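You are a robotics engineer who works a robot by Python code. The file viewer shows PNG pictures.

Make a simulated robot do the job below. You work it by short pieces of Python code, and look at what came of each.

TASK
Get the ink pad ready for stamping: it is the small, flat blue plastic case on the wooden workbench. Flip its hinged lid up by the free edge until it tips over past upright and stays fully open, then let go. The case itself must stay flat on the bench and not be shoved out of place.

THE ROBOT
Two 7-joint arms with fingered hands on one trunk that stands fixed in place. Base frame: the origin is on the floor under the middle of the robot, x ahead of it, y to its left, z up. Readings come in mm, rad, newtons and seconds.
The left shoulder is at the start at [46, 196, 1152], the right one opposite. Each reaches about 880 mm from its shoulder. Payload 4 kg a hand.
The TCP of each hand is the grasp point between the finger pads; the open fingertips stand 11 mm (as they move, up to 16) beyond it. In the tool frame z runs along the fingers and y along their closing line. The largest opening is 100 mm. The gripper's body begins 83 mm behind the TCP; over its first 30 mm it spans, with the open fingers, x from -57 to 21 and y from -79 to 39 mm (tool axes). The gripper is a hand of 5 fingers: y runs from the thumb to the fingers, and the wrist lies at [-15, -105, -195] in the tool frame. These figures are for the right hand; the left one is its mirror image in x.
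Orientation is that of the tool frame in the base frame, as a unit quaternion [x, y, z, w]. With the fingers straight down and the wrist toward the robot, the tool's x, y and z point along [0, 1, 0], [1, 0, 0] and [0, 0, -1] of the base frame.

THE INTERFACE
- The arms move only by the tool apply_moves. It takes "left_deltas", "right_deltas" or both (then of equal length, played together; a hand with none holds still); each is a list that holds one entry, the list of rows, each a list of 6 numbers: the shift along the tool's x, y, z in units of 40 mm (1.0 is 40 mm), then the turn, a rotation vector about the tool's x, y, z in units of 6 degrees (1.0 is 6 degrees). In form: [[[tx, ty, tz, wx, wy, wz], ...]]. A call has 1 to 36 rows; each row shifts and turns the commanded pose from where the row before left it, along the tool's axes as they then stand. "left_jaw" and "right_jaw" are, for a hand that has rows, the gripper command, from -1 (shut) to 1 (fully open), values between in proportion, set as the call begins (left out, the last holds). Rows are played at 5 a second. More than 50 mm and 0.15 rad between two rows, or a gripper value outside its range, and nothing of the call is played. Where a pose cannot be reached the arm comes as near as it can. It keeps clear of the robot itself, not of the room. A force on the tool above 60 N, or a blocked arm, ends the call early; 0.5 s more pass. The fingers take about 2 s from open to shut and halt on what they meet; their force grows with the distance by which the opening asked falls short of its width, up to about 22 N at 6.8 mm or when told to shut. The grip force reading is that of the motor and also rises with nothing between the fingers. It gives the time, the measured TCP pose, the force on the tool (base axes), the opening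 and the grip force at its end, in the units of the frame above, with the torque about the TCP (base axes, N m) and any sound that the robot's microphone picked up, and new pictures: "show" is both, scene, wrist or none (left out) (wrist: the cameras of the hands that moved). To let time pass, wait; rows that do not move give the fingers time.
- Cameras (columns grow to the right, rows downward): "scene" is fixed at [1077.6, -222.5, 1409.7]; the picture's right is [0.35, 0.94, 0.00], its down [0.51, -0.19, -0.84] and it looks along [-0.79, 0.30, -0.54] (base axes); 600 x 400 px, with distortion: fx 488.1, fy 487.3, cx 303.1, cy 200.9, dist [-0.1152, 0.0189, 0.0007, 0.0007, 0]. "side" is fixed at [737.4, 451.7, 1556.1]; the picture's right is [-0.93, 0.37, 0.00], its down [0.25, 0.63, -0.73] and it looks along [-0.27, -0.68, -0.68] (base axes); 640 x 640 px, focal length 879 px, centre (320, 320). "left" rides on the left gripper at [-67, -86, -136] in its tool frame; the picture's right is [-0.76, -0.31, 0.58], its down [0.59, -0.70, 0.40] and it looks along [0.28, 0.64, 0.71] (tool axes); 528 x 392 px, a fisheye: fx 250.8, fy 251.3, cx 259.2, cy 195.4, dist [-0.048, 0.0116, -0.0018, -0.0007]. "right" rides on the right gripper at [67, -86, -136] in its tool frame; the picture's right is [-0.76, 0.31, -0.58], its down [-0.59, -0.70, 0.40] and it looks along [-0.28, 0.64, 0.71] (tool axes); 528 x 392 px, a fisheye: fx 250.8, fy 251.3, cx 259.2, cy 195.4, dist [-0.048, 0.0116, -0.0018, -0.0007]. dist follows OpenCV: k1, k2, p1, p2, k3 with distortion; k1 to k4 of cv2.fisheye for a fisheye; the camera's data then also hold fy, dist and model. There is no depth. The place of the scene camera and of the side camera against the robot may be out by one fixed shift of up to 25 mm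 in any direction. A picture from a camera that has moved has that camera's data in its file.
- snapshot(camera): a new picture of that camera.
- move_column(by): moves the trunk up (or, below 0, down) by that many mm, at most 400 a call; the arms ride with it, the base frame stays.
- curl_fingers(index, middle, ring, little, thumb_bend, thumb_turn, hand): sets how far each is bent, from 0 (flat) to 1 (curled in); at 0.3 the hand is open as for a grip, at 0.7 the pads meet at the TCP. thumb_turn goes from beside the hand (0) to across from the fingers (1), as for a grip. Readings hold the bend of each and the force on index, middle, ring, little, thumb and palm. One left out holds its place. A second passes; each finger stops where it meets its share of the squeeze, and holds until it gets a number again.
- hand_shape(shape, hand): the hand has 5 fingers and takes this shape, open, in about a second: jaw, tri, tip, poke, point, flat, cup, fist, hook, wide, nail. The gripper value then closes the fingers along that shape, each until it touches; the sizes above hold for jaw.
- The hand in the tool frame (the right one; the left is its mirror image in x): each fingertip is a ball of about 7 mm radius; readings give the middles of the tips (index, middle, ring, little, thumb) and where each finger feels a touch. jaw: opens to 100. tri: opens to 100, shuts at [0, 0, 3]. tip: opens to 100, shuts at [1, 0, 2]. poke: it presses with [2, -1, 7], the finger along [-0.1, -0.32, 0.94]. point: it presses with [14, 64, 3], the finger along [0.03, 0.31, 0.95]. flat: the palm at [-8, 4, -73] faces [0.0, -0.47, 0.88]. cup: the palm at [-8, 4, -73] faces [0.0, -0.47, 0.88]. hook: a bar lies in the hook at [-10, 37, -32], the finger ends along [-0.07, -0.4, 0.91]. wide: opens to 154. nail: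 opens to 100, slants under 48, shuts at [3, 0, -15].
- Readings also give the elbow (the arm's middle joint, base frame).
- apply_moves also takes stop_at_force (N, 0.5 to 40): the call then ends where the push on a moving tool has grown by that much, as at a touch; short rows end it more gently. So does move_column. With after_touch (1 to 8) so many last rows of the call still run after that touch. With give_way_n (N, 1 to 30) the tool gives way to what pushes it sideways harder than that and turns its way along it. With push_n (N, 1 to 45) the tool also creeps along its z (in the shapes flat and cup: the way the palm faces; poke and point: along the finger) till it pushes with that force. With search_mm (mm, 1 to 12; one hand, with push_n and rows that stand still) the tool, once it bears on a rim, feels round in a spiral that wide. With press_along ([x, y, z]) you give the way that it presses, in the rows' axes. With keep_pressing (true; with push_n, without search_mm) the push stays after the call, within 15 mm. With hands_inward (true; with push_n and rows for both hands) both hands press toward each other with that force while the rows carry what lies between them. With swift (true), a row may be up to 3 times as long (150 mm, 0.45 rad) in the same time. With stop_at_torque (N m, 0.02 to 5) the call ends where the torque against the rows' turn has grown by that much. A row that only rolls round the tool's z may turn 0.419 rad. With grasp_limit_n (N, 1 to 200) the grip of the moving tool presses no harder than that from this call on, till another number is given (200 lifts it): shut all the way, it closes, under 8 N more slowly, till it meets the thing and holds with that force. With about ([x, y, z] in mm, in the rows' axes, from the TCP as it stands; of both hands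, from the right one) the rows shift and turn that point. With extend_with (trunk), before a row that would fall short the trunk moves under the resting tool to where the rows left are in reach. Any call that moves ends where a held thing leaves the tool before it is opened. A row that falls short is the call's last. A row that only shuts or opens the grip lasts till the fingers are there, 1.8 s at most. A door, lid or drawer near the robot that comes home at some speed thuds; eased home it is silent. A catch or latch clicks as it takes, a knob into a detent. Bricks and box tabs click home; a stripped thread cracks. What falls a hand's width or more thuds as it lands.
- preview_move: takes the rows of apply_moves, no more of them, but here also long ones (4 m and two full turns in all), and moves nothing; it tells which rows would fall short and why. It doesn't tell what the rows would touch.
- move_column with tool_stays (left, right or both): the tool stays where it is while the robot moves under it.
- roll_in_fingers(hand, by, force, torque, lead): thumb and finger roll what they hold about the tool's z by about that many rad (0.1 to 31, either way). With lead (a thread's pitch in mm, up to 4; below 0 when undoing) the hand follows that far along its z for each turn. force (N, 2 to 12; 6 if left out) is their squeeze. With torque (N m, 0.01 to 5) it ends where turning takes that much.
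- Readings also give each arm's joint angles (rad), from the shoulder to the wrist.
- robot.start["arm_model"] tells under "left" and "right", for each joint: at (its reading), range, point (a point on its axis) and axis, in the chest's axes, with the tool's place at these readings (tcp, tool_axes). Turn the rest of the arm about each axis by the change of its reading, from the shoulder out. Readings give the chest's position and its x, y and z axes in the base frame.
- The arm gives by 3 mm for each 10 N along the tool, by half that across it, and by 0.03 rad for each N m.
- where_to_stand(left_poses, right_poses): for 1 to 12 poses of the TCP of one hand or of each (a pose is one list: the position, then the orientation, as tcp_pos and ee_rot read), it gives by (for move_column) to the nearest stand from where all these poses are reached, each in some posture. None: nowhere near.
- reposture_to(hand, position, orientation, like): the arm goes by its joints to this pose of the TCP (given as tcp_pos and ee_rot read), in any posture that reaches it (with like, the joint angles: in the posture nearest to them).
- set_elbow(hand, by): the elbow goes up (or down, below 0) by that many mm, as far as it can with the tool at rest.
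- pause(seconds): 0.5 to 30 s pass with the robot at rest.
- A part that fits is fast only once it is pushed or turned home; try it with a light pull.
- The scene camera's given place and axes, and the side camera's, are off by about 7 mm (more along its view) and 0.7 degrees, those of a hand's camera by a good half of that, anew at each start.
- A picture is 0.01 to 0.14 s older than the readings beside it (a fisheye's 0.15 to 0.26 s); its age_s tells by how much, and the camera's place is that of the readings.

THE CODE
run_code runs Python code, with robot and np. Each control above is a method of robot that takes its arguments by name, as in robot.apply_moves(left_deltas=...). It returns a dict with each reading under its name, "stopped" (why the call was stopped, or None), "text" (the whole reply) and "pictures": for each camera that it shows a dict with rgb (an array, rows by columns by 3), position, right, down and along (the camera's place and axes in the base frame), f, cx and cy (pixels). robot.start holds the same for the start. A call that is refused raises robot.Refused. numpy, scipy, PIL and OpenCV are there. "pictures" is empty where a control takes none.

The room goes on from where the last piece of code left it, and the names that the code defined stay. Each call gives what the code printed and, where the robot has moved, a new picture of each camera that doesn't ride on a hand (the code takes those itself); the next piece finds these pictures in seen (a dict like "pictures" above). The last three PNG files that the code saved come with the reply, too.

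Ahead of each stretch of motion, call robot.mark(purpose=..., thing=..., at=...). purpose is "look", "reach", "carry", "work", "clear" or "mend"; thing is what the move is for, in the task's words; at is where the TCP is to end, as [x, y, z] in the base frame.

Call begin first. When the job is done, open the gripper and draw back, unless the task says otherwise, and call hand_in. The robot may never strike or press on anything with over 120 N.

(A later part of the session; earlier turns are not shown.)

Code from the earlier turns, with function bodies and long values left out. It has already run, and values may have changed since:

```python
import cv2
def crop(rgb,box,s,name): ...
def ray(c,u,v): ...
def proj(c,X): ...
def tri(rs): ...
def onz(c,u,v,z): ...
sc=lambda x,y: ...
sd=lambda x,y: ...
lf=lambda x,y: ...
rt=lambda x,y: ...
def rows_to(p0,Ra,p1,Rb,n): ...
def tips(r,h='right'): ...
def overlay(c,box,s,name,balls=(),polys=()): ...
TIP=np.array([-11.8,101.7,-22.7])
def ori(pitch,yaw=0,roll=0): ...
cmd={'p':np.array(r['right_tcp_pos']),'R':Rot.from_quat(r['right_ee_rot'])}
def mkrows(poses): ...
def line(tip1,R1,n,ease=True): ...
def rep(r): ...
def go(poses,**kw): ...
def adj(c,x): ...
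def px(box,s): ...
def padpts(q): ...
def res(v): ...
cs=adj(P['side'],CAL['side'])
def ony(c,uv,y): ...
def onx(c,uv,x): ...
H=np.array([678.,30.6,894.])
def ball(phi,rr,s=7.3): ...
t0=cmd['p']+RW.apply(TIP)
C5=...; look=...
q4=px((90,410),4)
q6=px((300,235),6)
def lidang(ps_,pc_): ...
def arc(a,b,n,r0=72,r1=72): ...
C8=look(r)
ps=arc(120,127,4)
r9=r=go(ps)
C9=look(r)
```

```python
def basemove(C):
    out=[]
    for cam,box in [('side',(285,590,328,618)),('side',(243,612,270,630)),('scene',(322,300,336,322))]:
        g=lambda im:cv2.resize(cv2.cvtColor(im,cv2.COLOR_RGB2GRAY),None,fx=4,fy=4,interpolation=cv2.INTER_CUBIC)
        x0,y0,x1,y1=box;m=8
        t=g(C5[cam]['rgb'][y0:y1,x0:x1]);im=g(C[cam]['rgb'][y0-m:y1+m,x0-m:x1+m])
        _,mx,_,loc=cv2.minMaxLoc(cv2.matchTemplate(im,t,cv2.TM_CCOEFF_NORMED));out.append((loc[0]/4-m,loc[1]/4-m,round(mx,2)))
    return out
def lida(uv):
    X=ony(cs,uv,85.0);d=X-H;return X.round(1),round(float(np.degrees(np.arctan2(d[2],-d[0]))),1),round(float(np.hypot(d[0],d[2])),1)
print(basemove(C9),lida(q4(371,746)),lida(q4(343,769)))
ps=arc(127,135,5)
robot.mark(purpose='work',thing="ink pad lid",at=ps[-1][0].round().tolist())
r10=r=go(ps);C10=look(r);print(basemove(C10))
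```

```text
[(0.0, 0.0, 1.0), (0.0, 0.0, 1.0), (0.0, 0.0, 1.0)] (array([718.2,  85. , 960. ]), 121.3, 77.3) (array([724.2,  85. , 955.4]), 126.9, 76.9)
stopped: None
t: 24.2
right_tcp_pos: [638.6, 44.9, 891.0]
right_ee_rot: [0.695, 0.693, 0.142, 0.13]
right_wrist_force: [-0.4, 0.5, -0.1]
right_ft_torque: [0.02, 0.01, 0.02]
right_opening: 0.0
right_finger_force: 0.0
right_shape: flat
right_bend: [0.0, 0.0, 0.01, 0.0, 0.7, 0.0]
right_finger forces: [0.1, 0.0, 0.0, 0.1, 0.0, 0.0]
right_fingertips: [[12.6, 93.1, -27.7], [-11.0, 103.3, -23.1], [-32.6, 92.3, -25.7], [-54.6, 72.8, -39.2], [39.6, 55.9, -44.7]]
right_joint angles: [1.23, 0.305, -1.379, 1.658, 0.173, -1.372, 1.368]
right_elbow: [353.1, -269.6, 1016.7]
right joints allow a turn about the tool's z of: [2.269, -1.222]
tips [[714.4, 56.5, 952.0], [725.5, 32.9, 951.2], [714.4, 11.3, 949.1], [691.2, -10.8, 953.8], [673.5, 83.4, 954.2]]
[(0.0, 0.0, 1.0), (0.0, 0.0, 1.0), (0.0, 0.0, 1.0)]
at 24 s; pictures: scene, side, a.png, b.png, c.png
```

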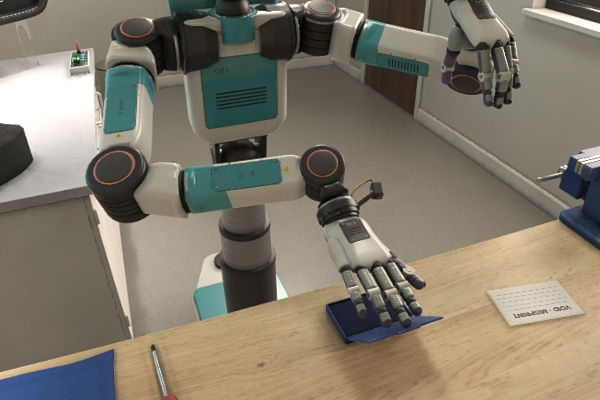

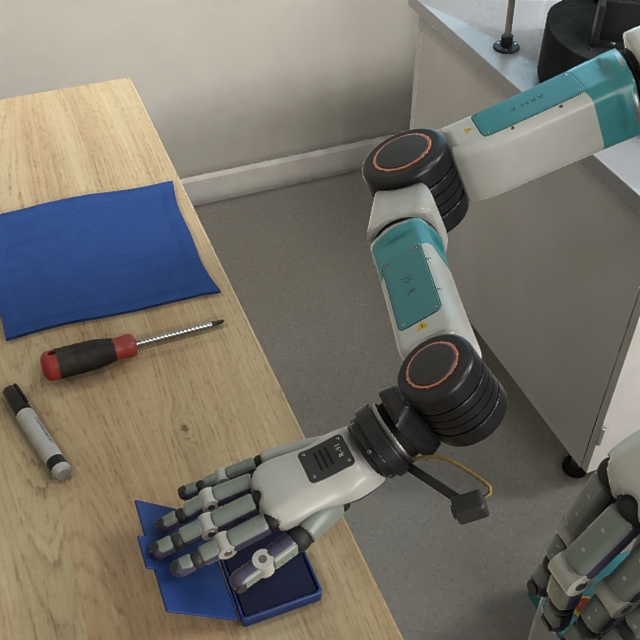

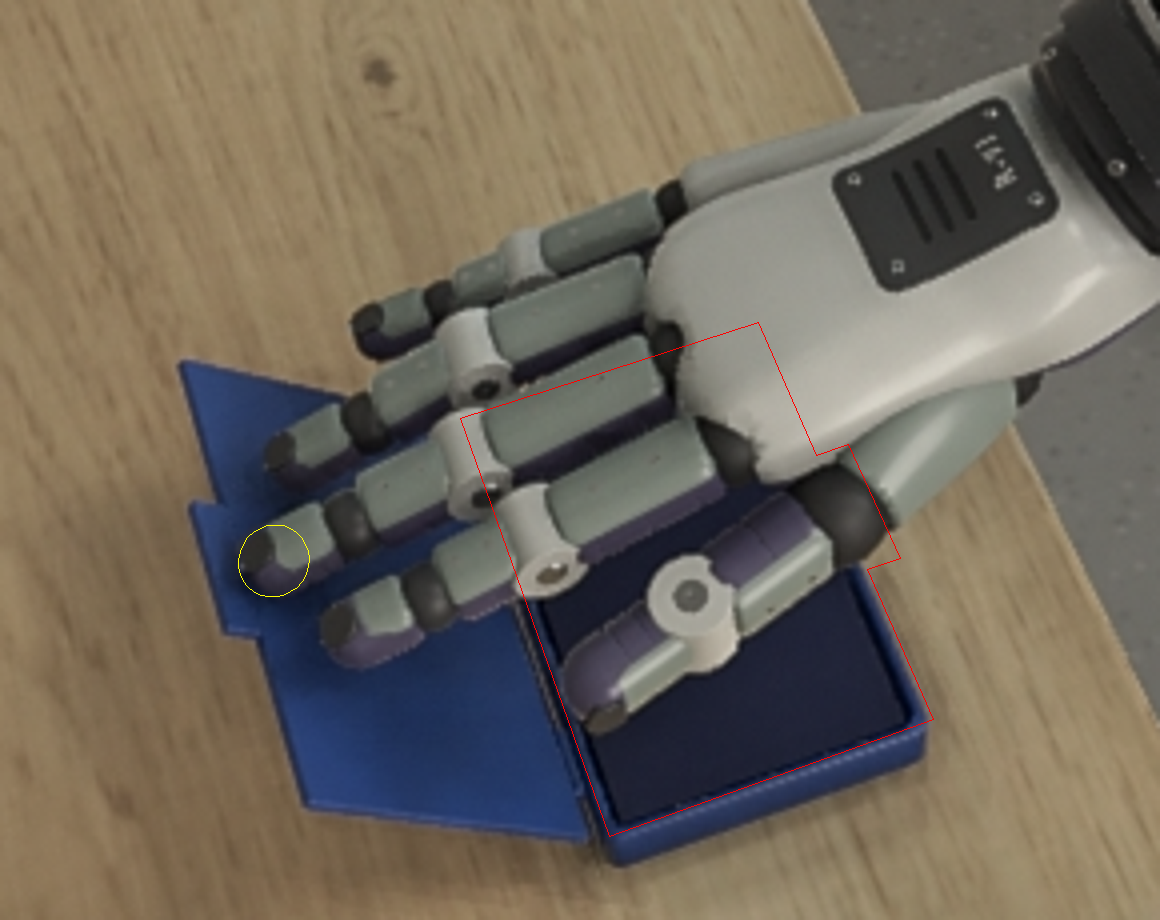

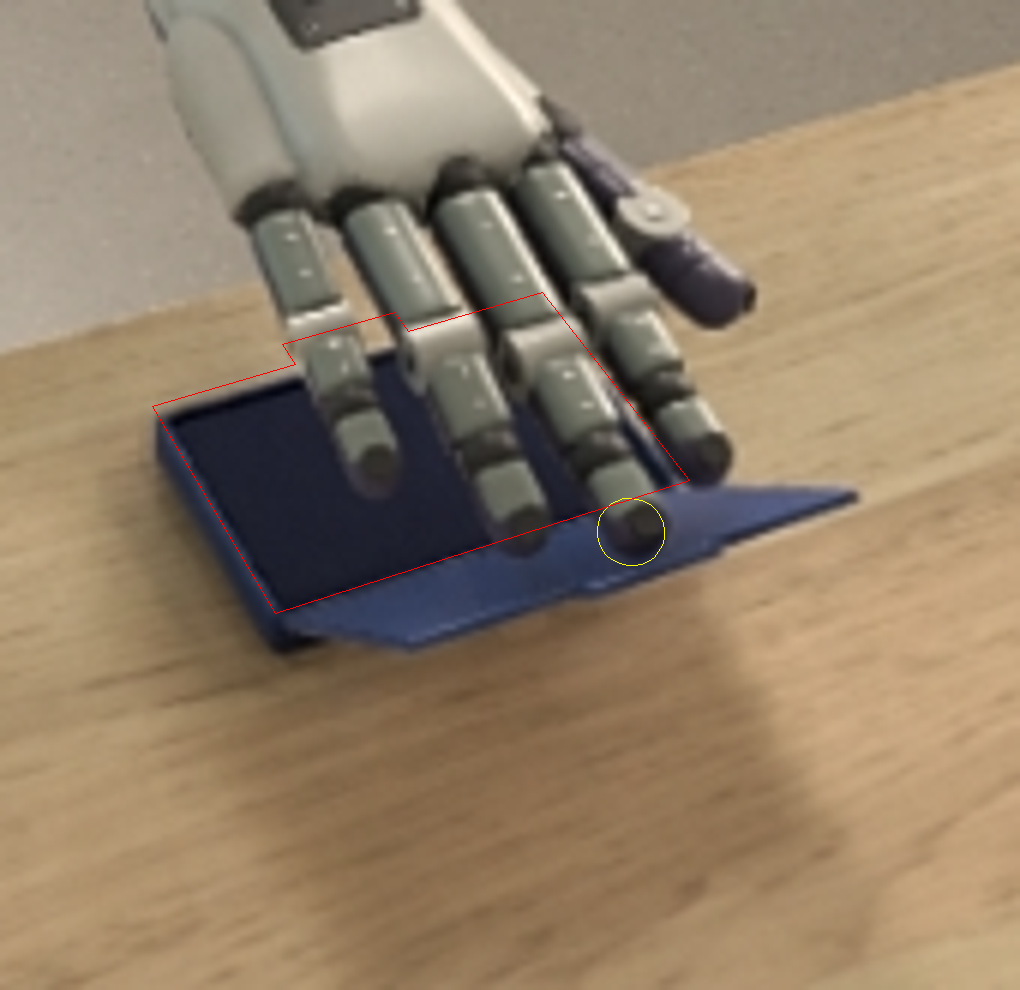

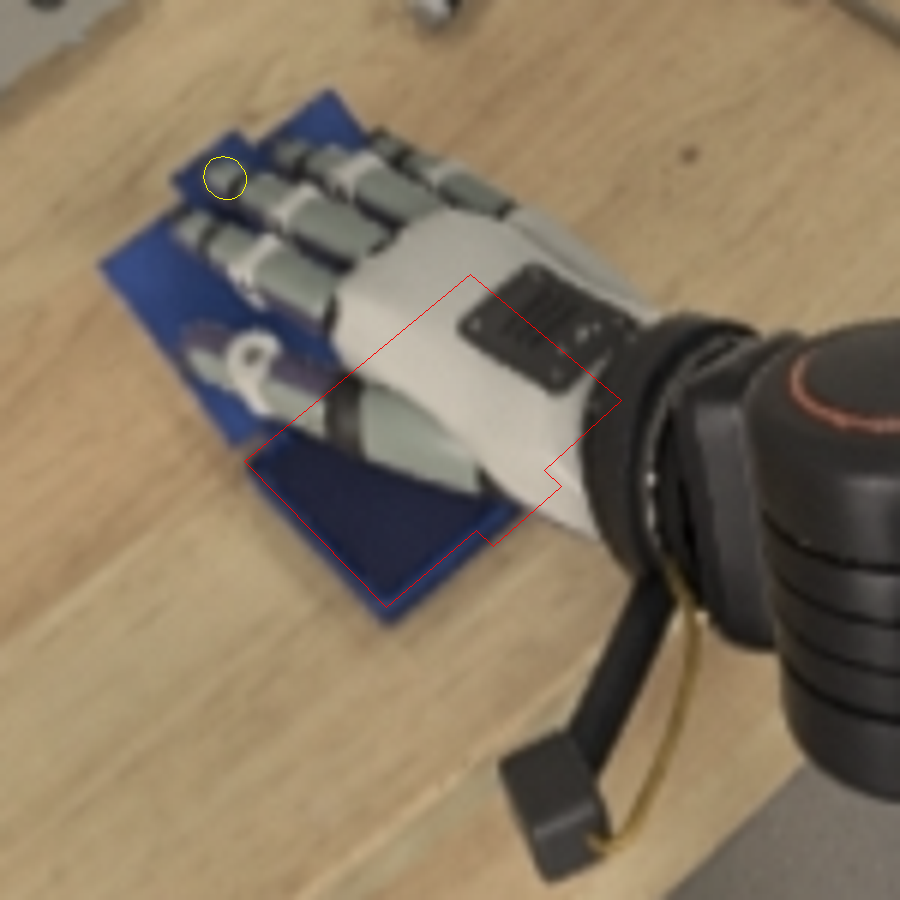

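```python
def lidpoly(phi):
    a=np.radians(phi);u=np.array([-np.cos(a),0,np.sin(a)]);n=np.array([np.sin(a),0,np.cos(a)])
    return [np.array([H[0],y,H[2]])+u*rr+n*1.5 for y,rr in [(-24,4),(-24,77),(85,77),(85,4)]]
def lidfit(C):
    im=C['side']['rgb'].astype(float);blue=((im[...,2]-im[...,0])>35).astype(float);best=[]
    for phi in np.arange(110,200,1.):
        a=np.radians(phi);u=np.array([-np.cos(a),0,np.sin(a)]);n=np.array([np.sin(a),0,np.cos(a)])
        f=lambda y,rr:np.array([H[0],y,H[2]])+u*rr+n*1.5
        ins=[f(y,74) for y in np.linspace(55,82,8)]+[f(82.5,rr) for rr in np.linspace(40,74,8)]+[f(-21.5,rr) for rr in np.linspace(60,74,4)]
        out=[f(y,80) for y in np.linspace(55,82,8)]+[f(88,rr) for rr in np.linspace(40,74,8)]+[f(-27.5,rr) for rr in np.linspace(60,74,4)]
        def sm(X):
            q=proj(cs,X).astype(np.float32);return cv2.remap(blue.astype(np.float32),q[None,:,0],q[None,:,1],cv2.INTER_LINEAR).mean()
        best.append((sm(ins)-sm(out),phi))
    m=max(best)[0];return float(np.mean([p for s,p in best if s>m-.03])),round(float(m),2)
print([lidfit(C) for C in (C8,C9,C10)])
def arc2(a,b,n):
    ps=[]
    for i in range(1,n+1):
        s=i/n;e=.5*s+.5*(.5-.5*np.cos(np.pi*s));phi=a+(b-a)*e;t=ball(phi,72);t[1]=t0[1]
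        R=ori(22-(phi-135)*.3,0,1);ps.append((t-R.apply(TIP),R))
    return ps
phi=135
while phi<159:
    ps=arc2(phi,phi+8,4);phi+=8
    robot.mark(purpose='work',thing="ink pad lid",at=ps[-1][0].round().tolist())
    r=go(ps);C=look(r);bm=basemove(C);lf_=lidfit(C);print(phi,bm,lf_)
    if r['stopped'] or max(abs(x) for b_ in bm for x in b_[:2])>.4 or abs(lf_[0]-phi)>4:break
```

```text
[(120.0, 1.0), (125.5, 1.0), (134.0, 1.0)]
stopped: None
t: 25.4
right_tcp_pos: [642.2, 43.5, 887.6]
right_ee_rot: [0.698, 0.695, 0.128, 0.114]
right_wrist_force: [-0.4, -0.3, -1.1]
right_ft_torque: [-0.01, 0.0, 0.0]
right_opening: 0.0
right_finger_force: 0.0
right_shape: flat
right_bend: [0.0, 0.0, 0.01, 0.0, 0.7, 0.0]
right_finger forces: [0.0, 0.0, 0.0, 0.0, 0.0, 0.0]
right_fingertips: [[12.6, 93.1, -27.7], [-11.0, 103.3, -23.1], [-32.6, 92.3, -25.7], [-54.6, 72.8, -39.2], [39.6, 55.9, -44.7]]
right_joint angles: [1.236, 0.297, -1.365, 1.623, 0.225, -1.36, 1.337]
right_elbow: [357.6, -267.6, 1018.2]
right joints allow a turn about the tool's z of: [1.92, -2.618]
tips [[720.5, 54.9, 945.3], [731.6, 31.3, 944.0], [720.4, 9.7, 942.3], [697.5, -12.4, 947.9], [679.8, 81.8, 949.3]]
143 [(0.0, 0.0, 1.0), (0.0, 0.0, 1.0), (0.0, 0.0, 0.99)] (141.0, 1.0)
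stopped: None
t: 26.3
right_tcp_pos: [646.8, 44.9, 882.7]
right_ee_rot: [0.7, 0.698, 0.111, 0.102]
right_wrist_force: [0.1, -0.2, 1.0]
right_ft_torque: [0.01, -0.01, 0.0]
right_opening: 0.0
right_finger_force: 0.0
right_shape: flat
right_bend: [0.0, 0.0, 0.01, 0.0, 0.7, 0.0]
right_finger forces: [0.0, 0.2, 0.0, 0.0, 0.1, 0.1]
right_fingertips: [[12.6, 93.1, -27.7], [-11.0, 103.3, -23.1], [-32.6, 92.3, -25.7], [-54.6, 72.8, -39.2], [39.6, 55.9, -44.7]]
right_joint angles: [1.241, 0.281, -1.353, 1.581, 0.267, -1.351, 1.309]
right_elbow: [356.9, -261.2, 1019.0]
right joints allow a turn about the tool's z of: [1.745, -2.443]
tips [[727.4, 56.7, 937.0], [738.5, 33.1, 935.4], [727.2, 11.6, 934.3], [704.6, -10.5, 941.1], [686.9, 83.7, 942.5]]
151 [(-0.75, -1.0, 0.99), (-0.75, 0.0, 0.99), (0.25, -1.0, 0.99)] (149.5, 1.0)
at 26 s; pictures: scene, side, a.png, b.png, c.png
```

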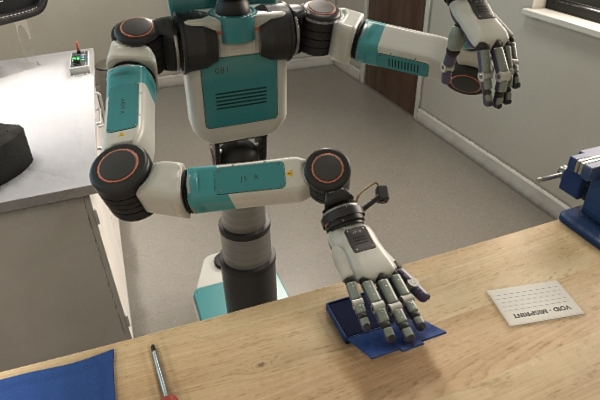

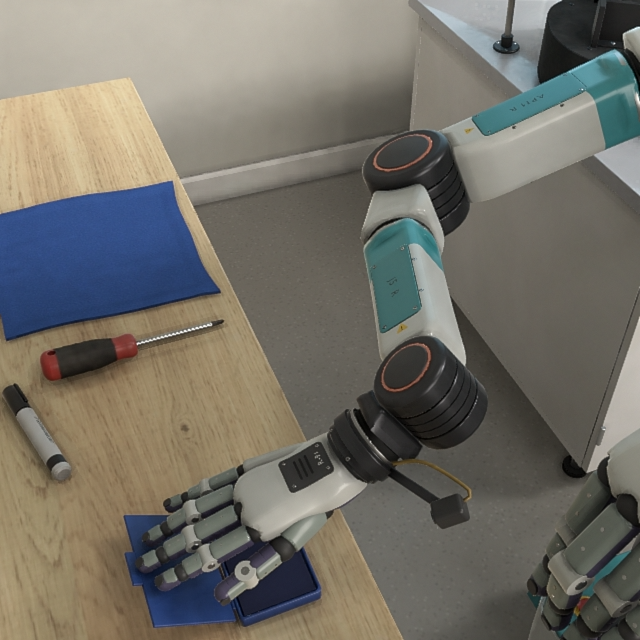

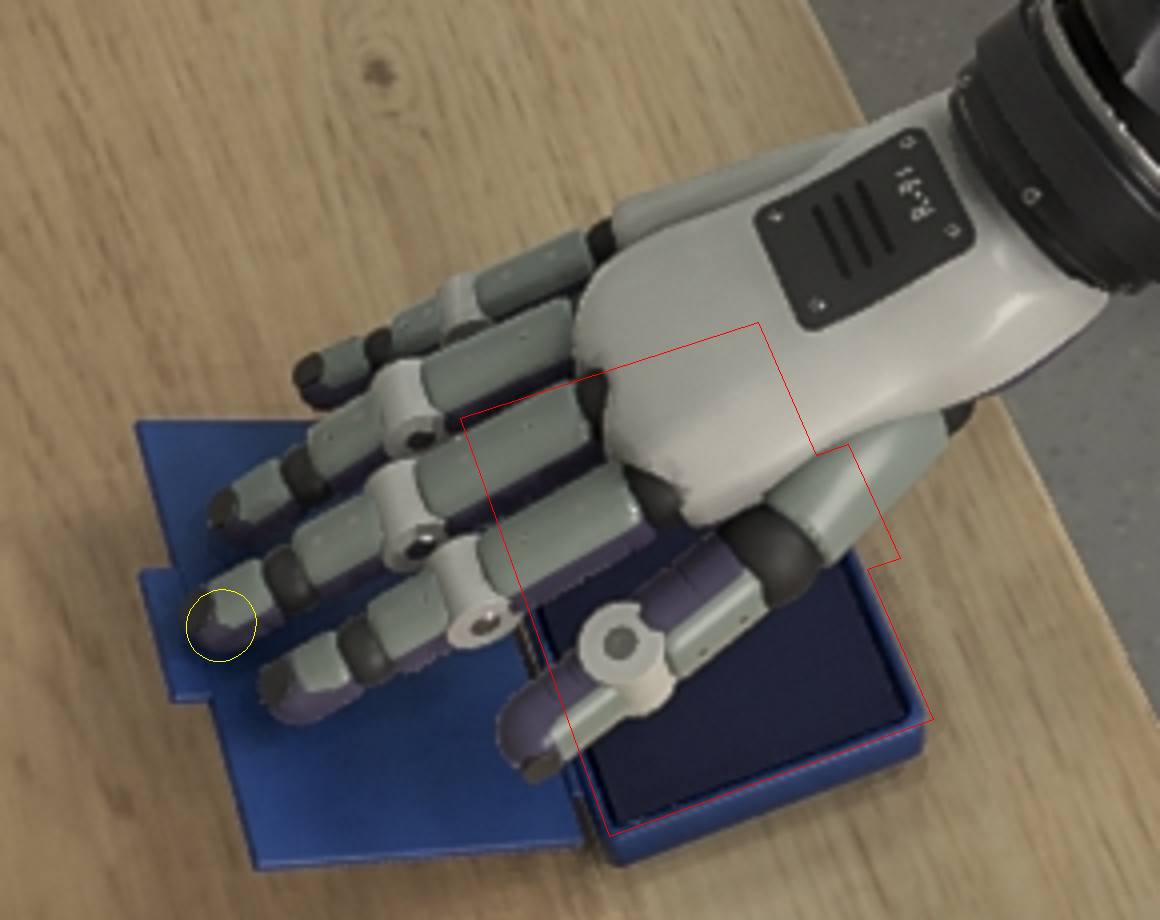

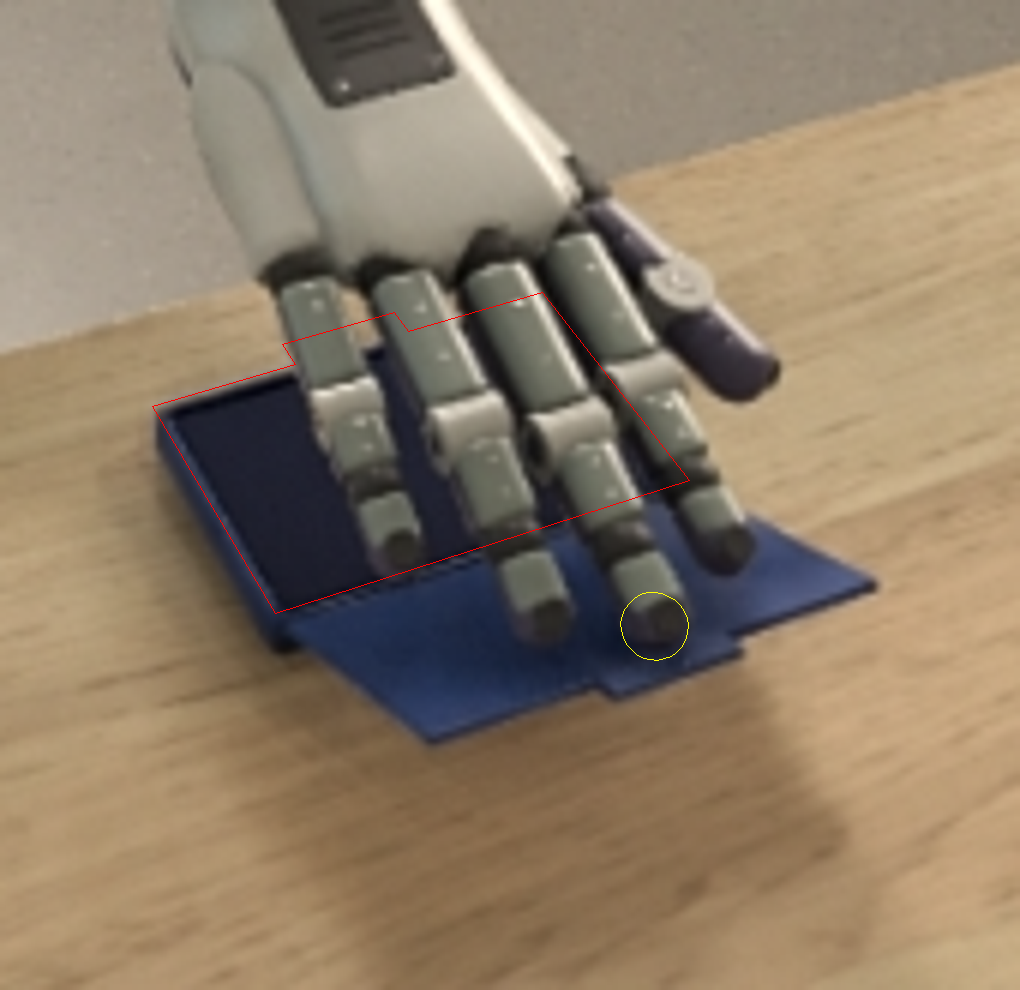

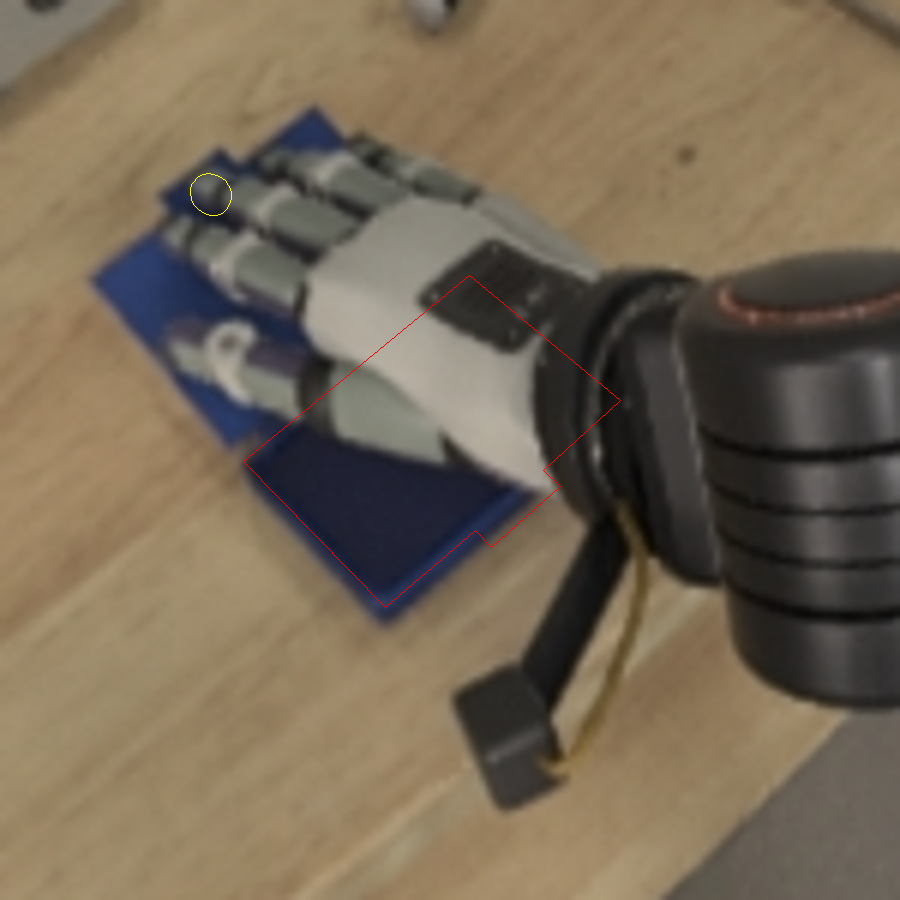

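```python
Rc=cmd['R'];tc=cmd['p']+Rc.apply(TIP)
from scipy.interpolate import CubicSpline
way=np.array([tc,tc+[-3,0,5],tc+[-22,-2,36],tc+[-85,-40,100],tc+[-150,-125,150],tc+[-165,-150,160]])
sp=CubicSpline([0,3,6,9,13,15],way,bc_type='clamped')
ps=[(sp(i)-Rc.apply(TIP),Rc) for i in range(1,16)]
print([np.round(sp(i)-tc,1).tolist() for i in range(1,6)])
pv=robot.preview_move(right_deltas=[mkrows(ps)])['text'];print(pv)
if pv.startswith('every'):
    robot.mark(purpose='clear',thing="ink pad lid",at=ps[-1][0].round().tolist())
    r=go(ps);CE=look(r);print(basemove(CE),lidfit(CE))
```

```text
[[-0.4, -0.2, 0.3], [-1.4, -0.4, 1.7], [-3.0, 0.0, 5.0], [-5.5, 1.1, 11.1], [-11.0, 1.2, 21.1]]
every row is in reach
right fingertips at the last pose, as now bent (base frame): [[563.0, -95.0, 1098.0], [574.0, -118.0, 1096.0], [564.0, -140.0, 1095.0], [541.0, -162.0, 1101.0], [522.0, -67.0, 1104.0]]
stopped: None
t: 29.7
right_tcp_pos: [481.6, -108.4, 1044.2]
right_ee_rot: [0.7, 0.698, 0.113, 0.101]
right_wrist_force: [0.4, -0.4, 0.0]
right_ft_torque: [-0.02, -0.02, 0.0]
right_opening: 0.0
right_finger_force: 0.0
right_shape: flat
right_bend: [0.0, 0.0, 0.01, 0.0, 0.7, 0.0]
right_finger forces: [0.1, 0.0, 0.1, 0.1, 0.1, 0.1]
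right_fingertips: [[12.6, 93.1, -27.7], [-11.0, 103.3, -23.1], [-32.6, 92.3, -25.7], [-54.6, 72.8, -39.2], [39.6, 55.9, -44.7]]
right_joint angles: [1.344, 0.792, -1.044, 2.426, 0.672, -1.782, 1.299]
right_elbow: [300.0, -424.8, 1085.6]
right joints allow a turn about the tool's z of: [1.396, -4.363]
tips [[562.2, -96.8, 1098.7], [573.3, -120.3, 1096.9], [562.0, -141.9, 1095.8], [539.3, -164.0, 1102.4], [521.6, -69.8, 1104.2]]
[(0.0, 0.0, 1.0), (-0.25, 0.0, 0.99), (0.0, 0.0, 0.99)] (146.5, 1.0)
at 30 s; pictures: scene, side, a.png, b.png, c.png
```

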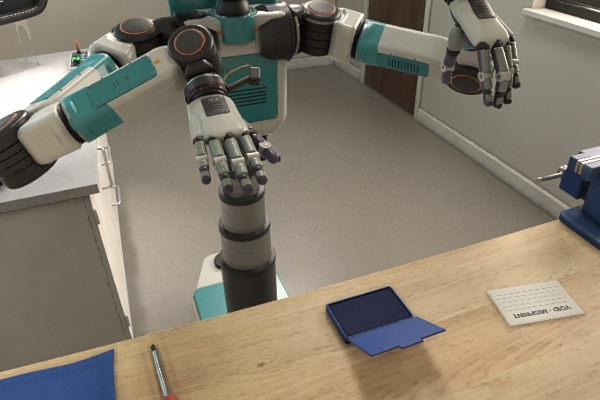

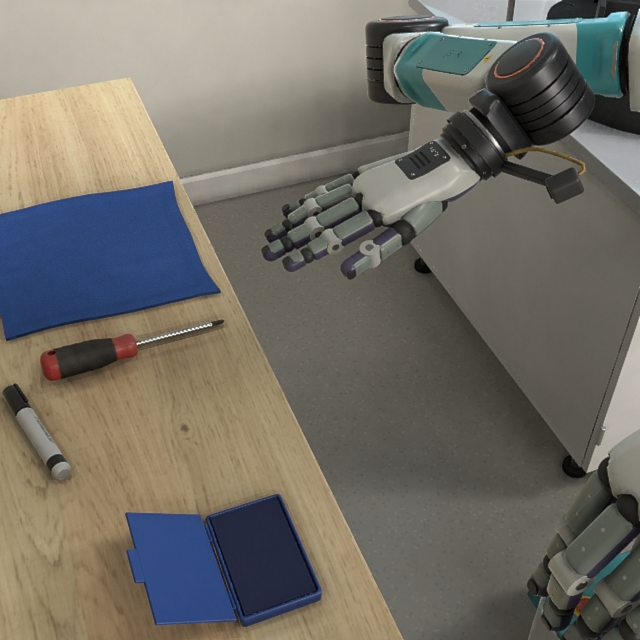

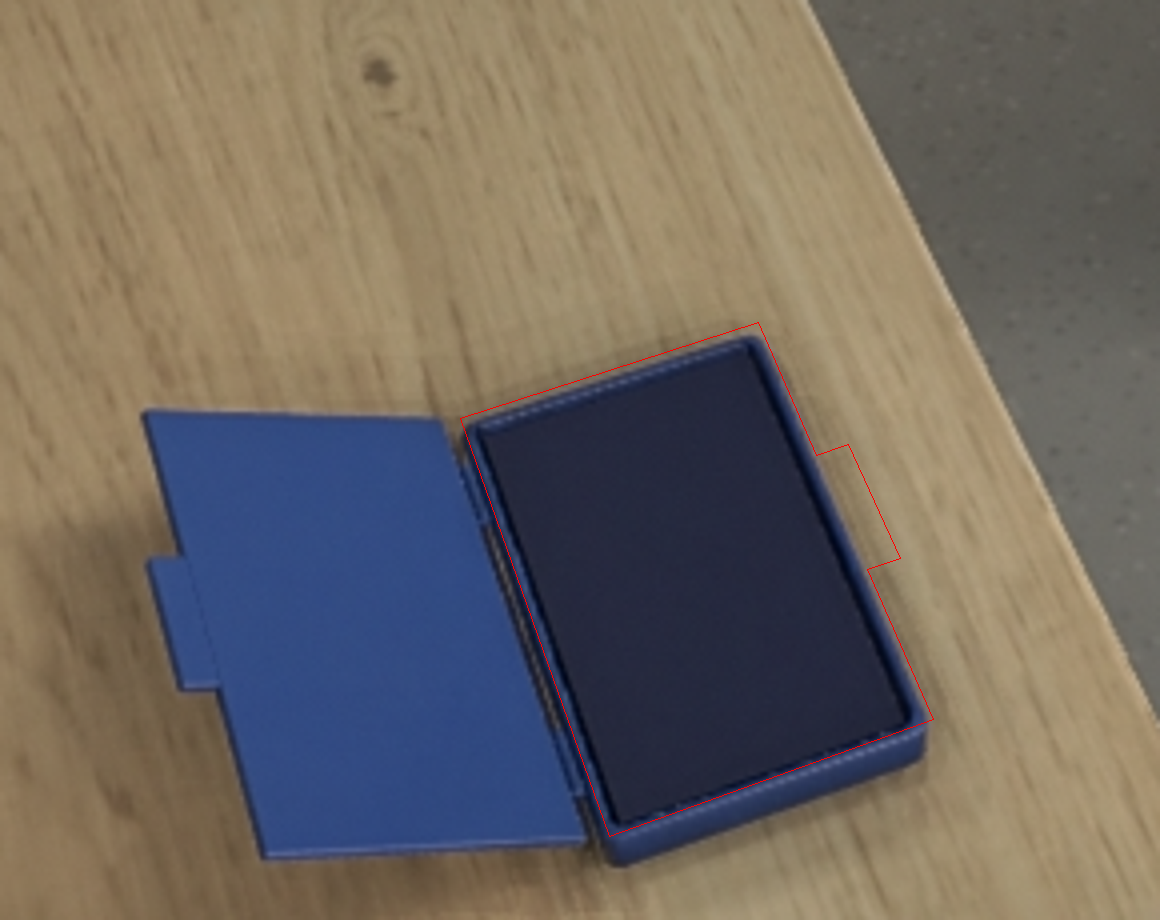

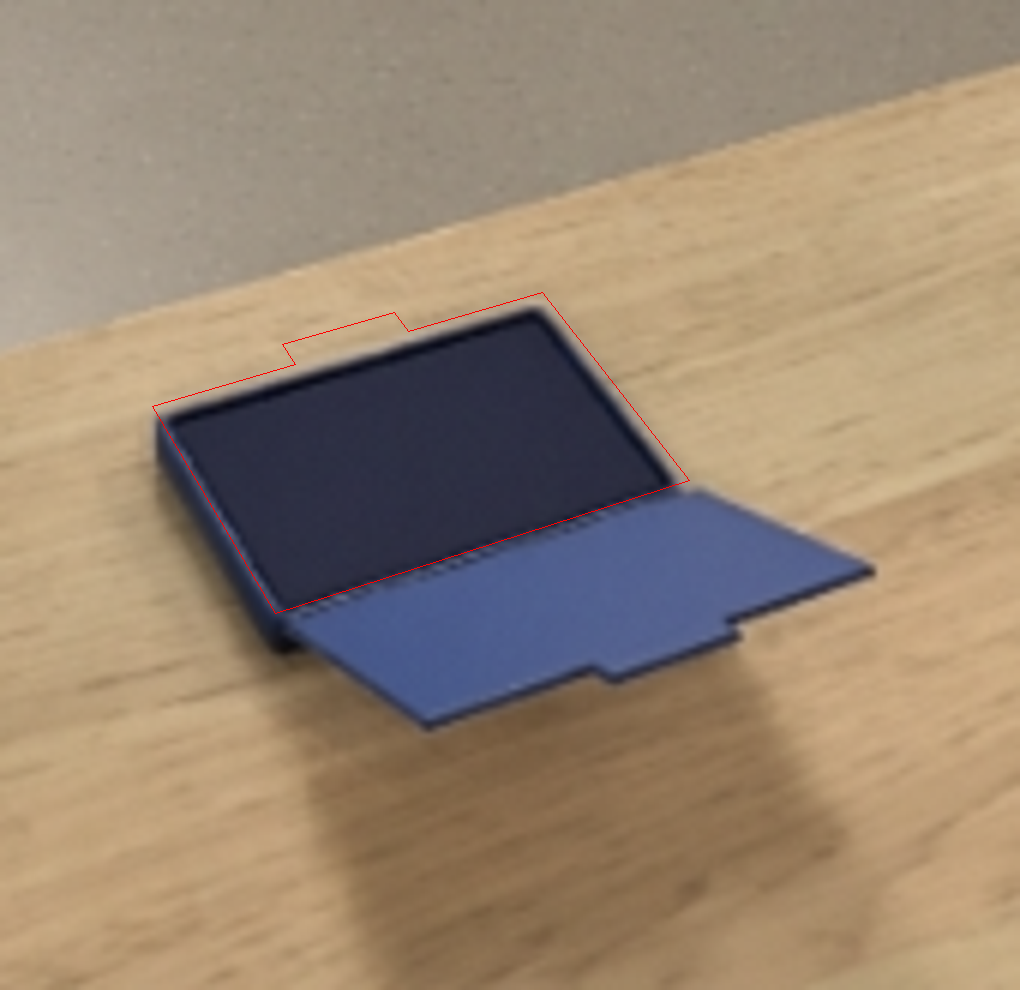

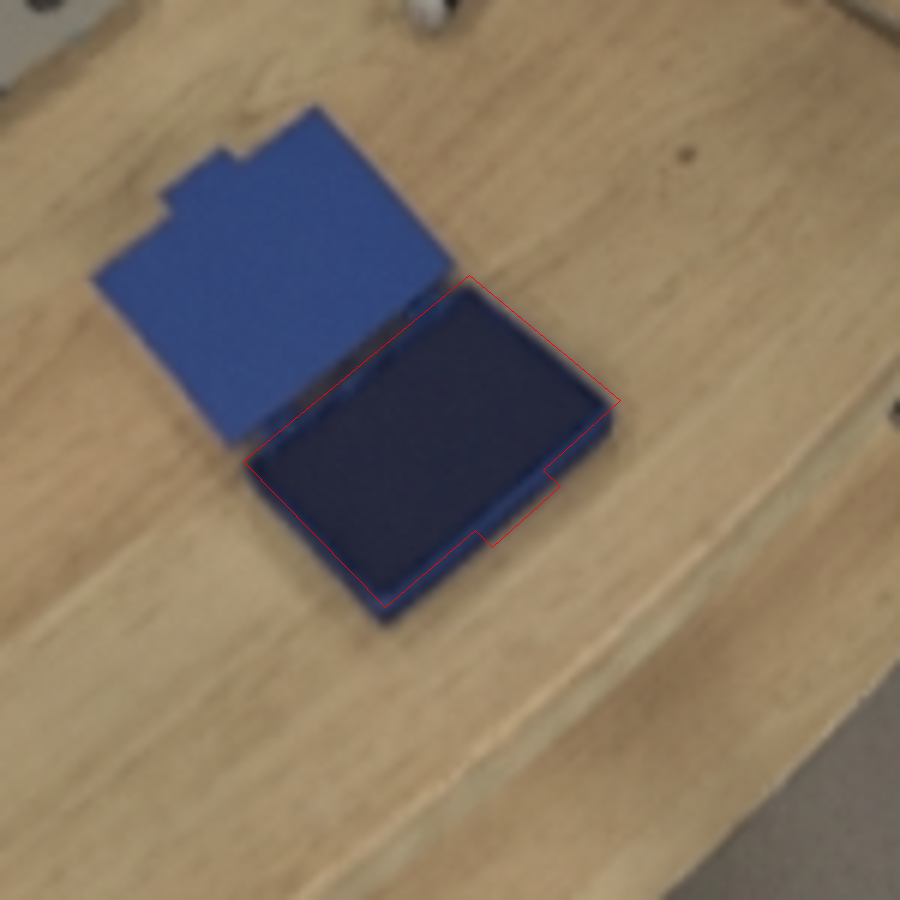

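Request:
hand_in()

```text
Handed in.
```

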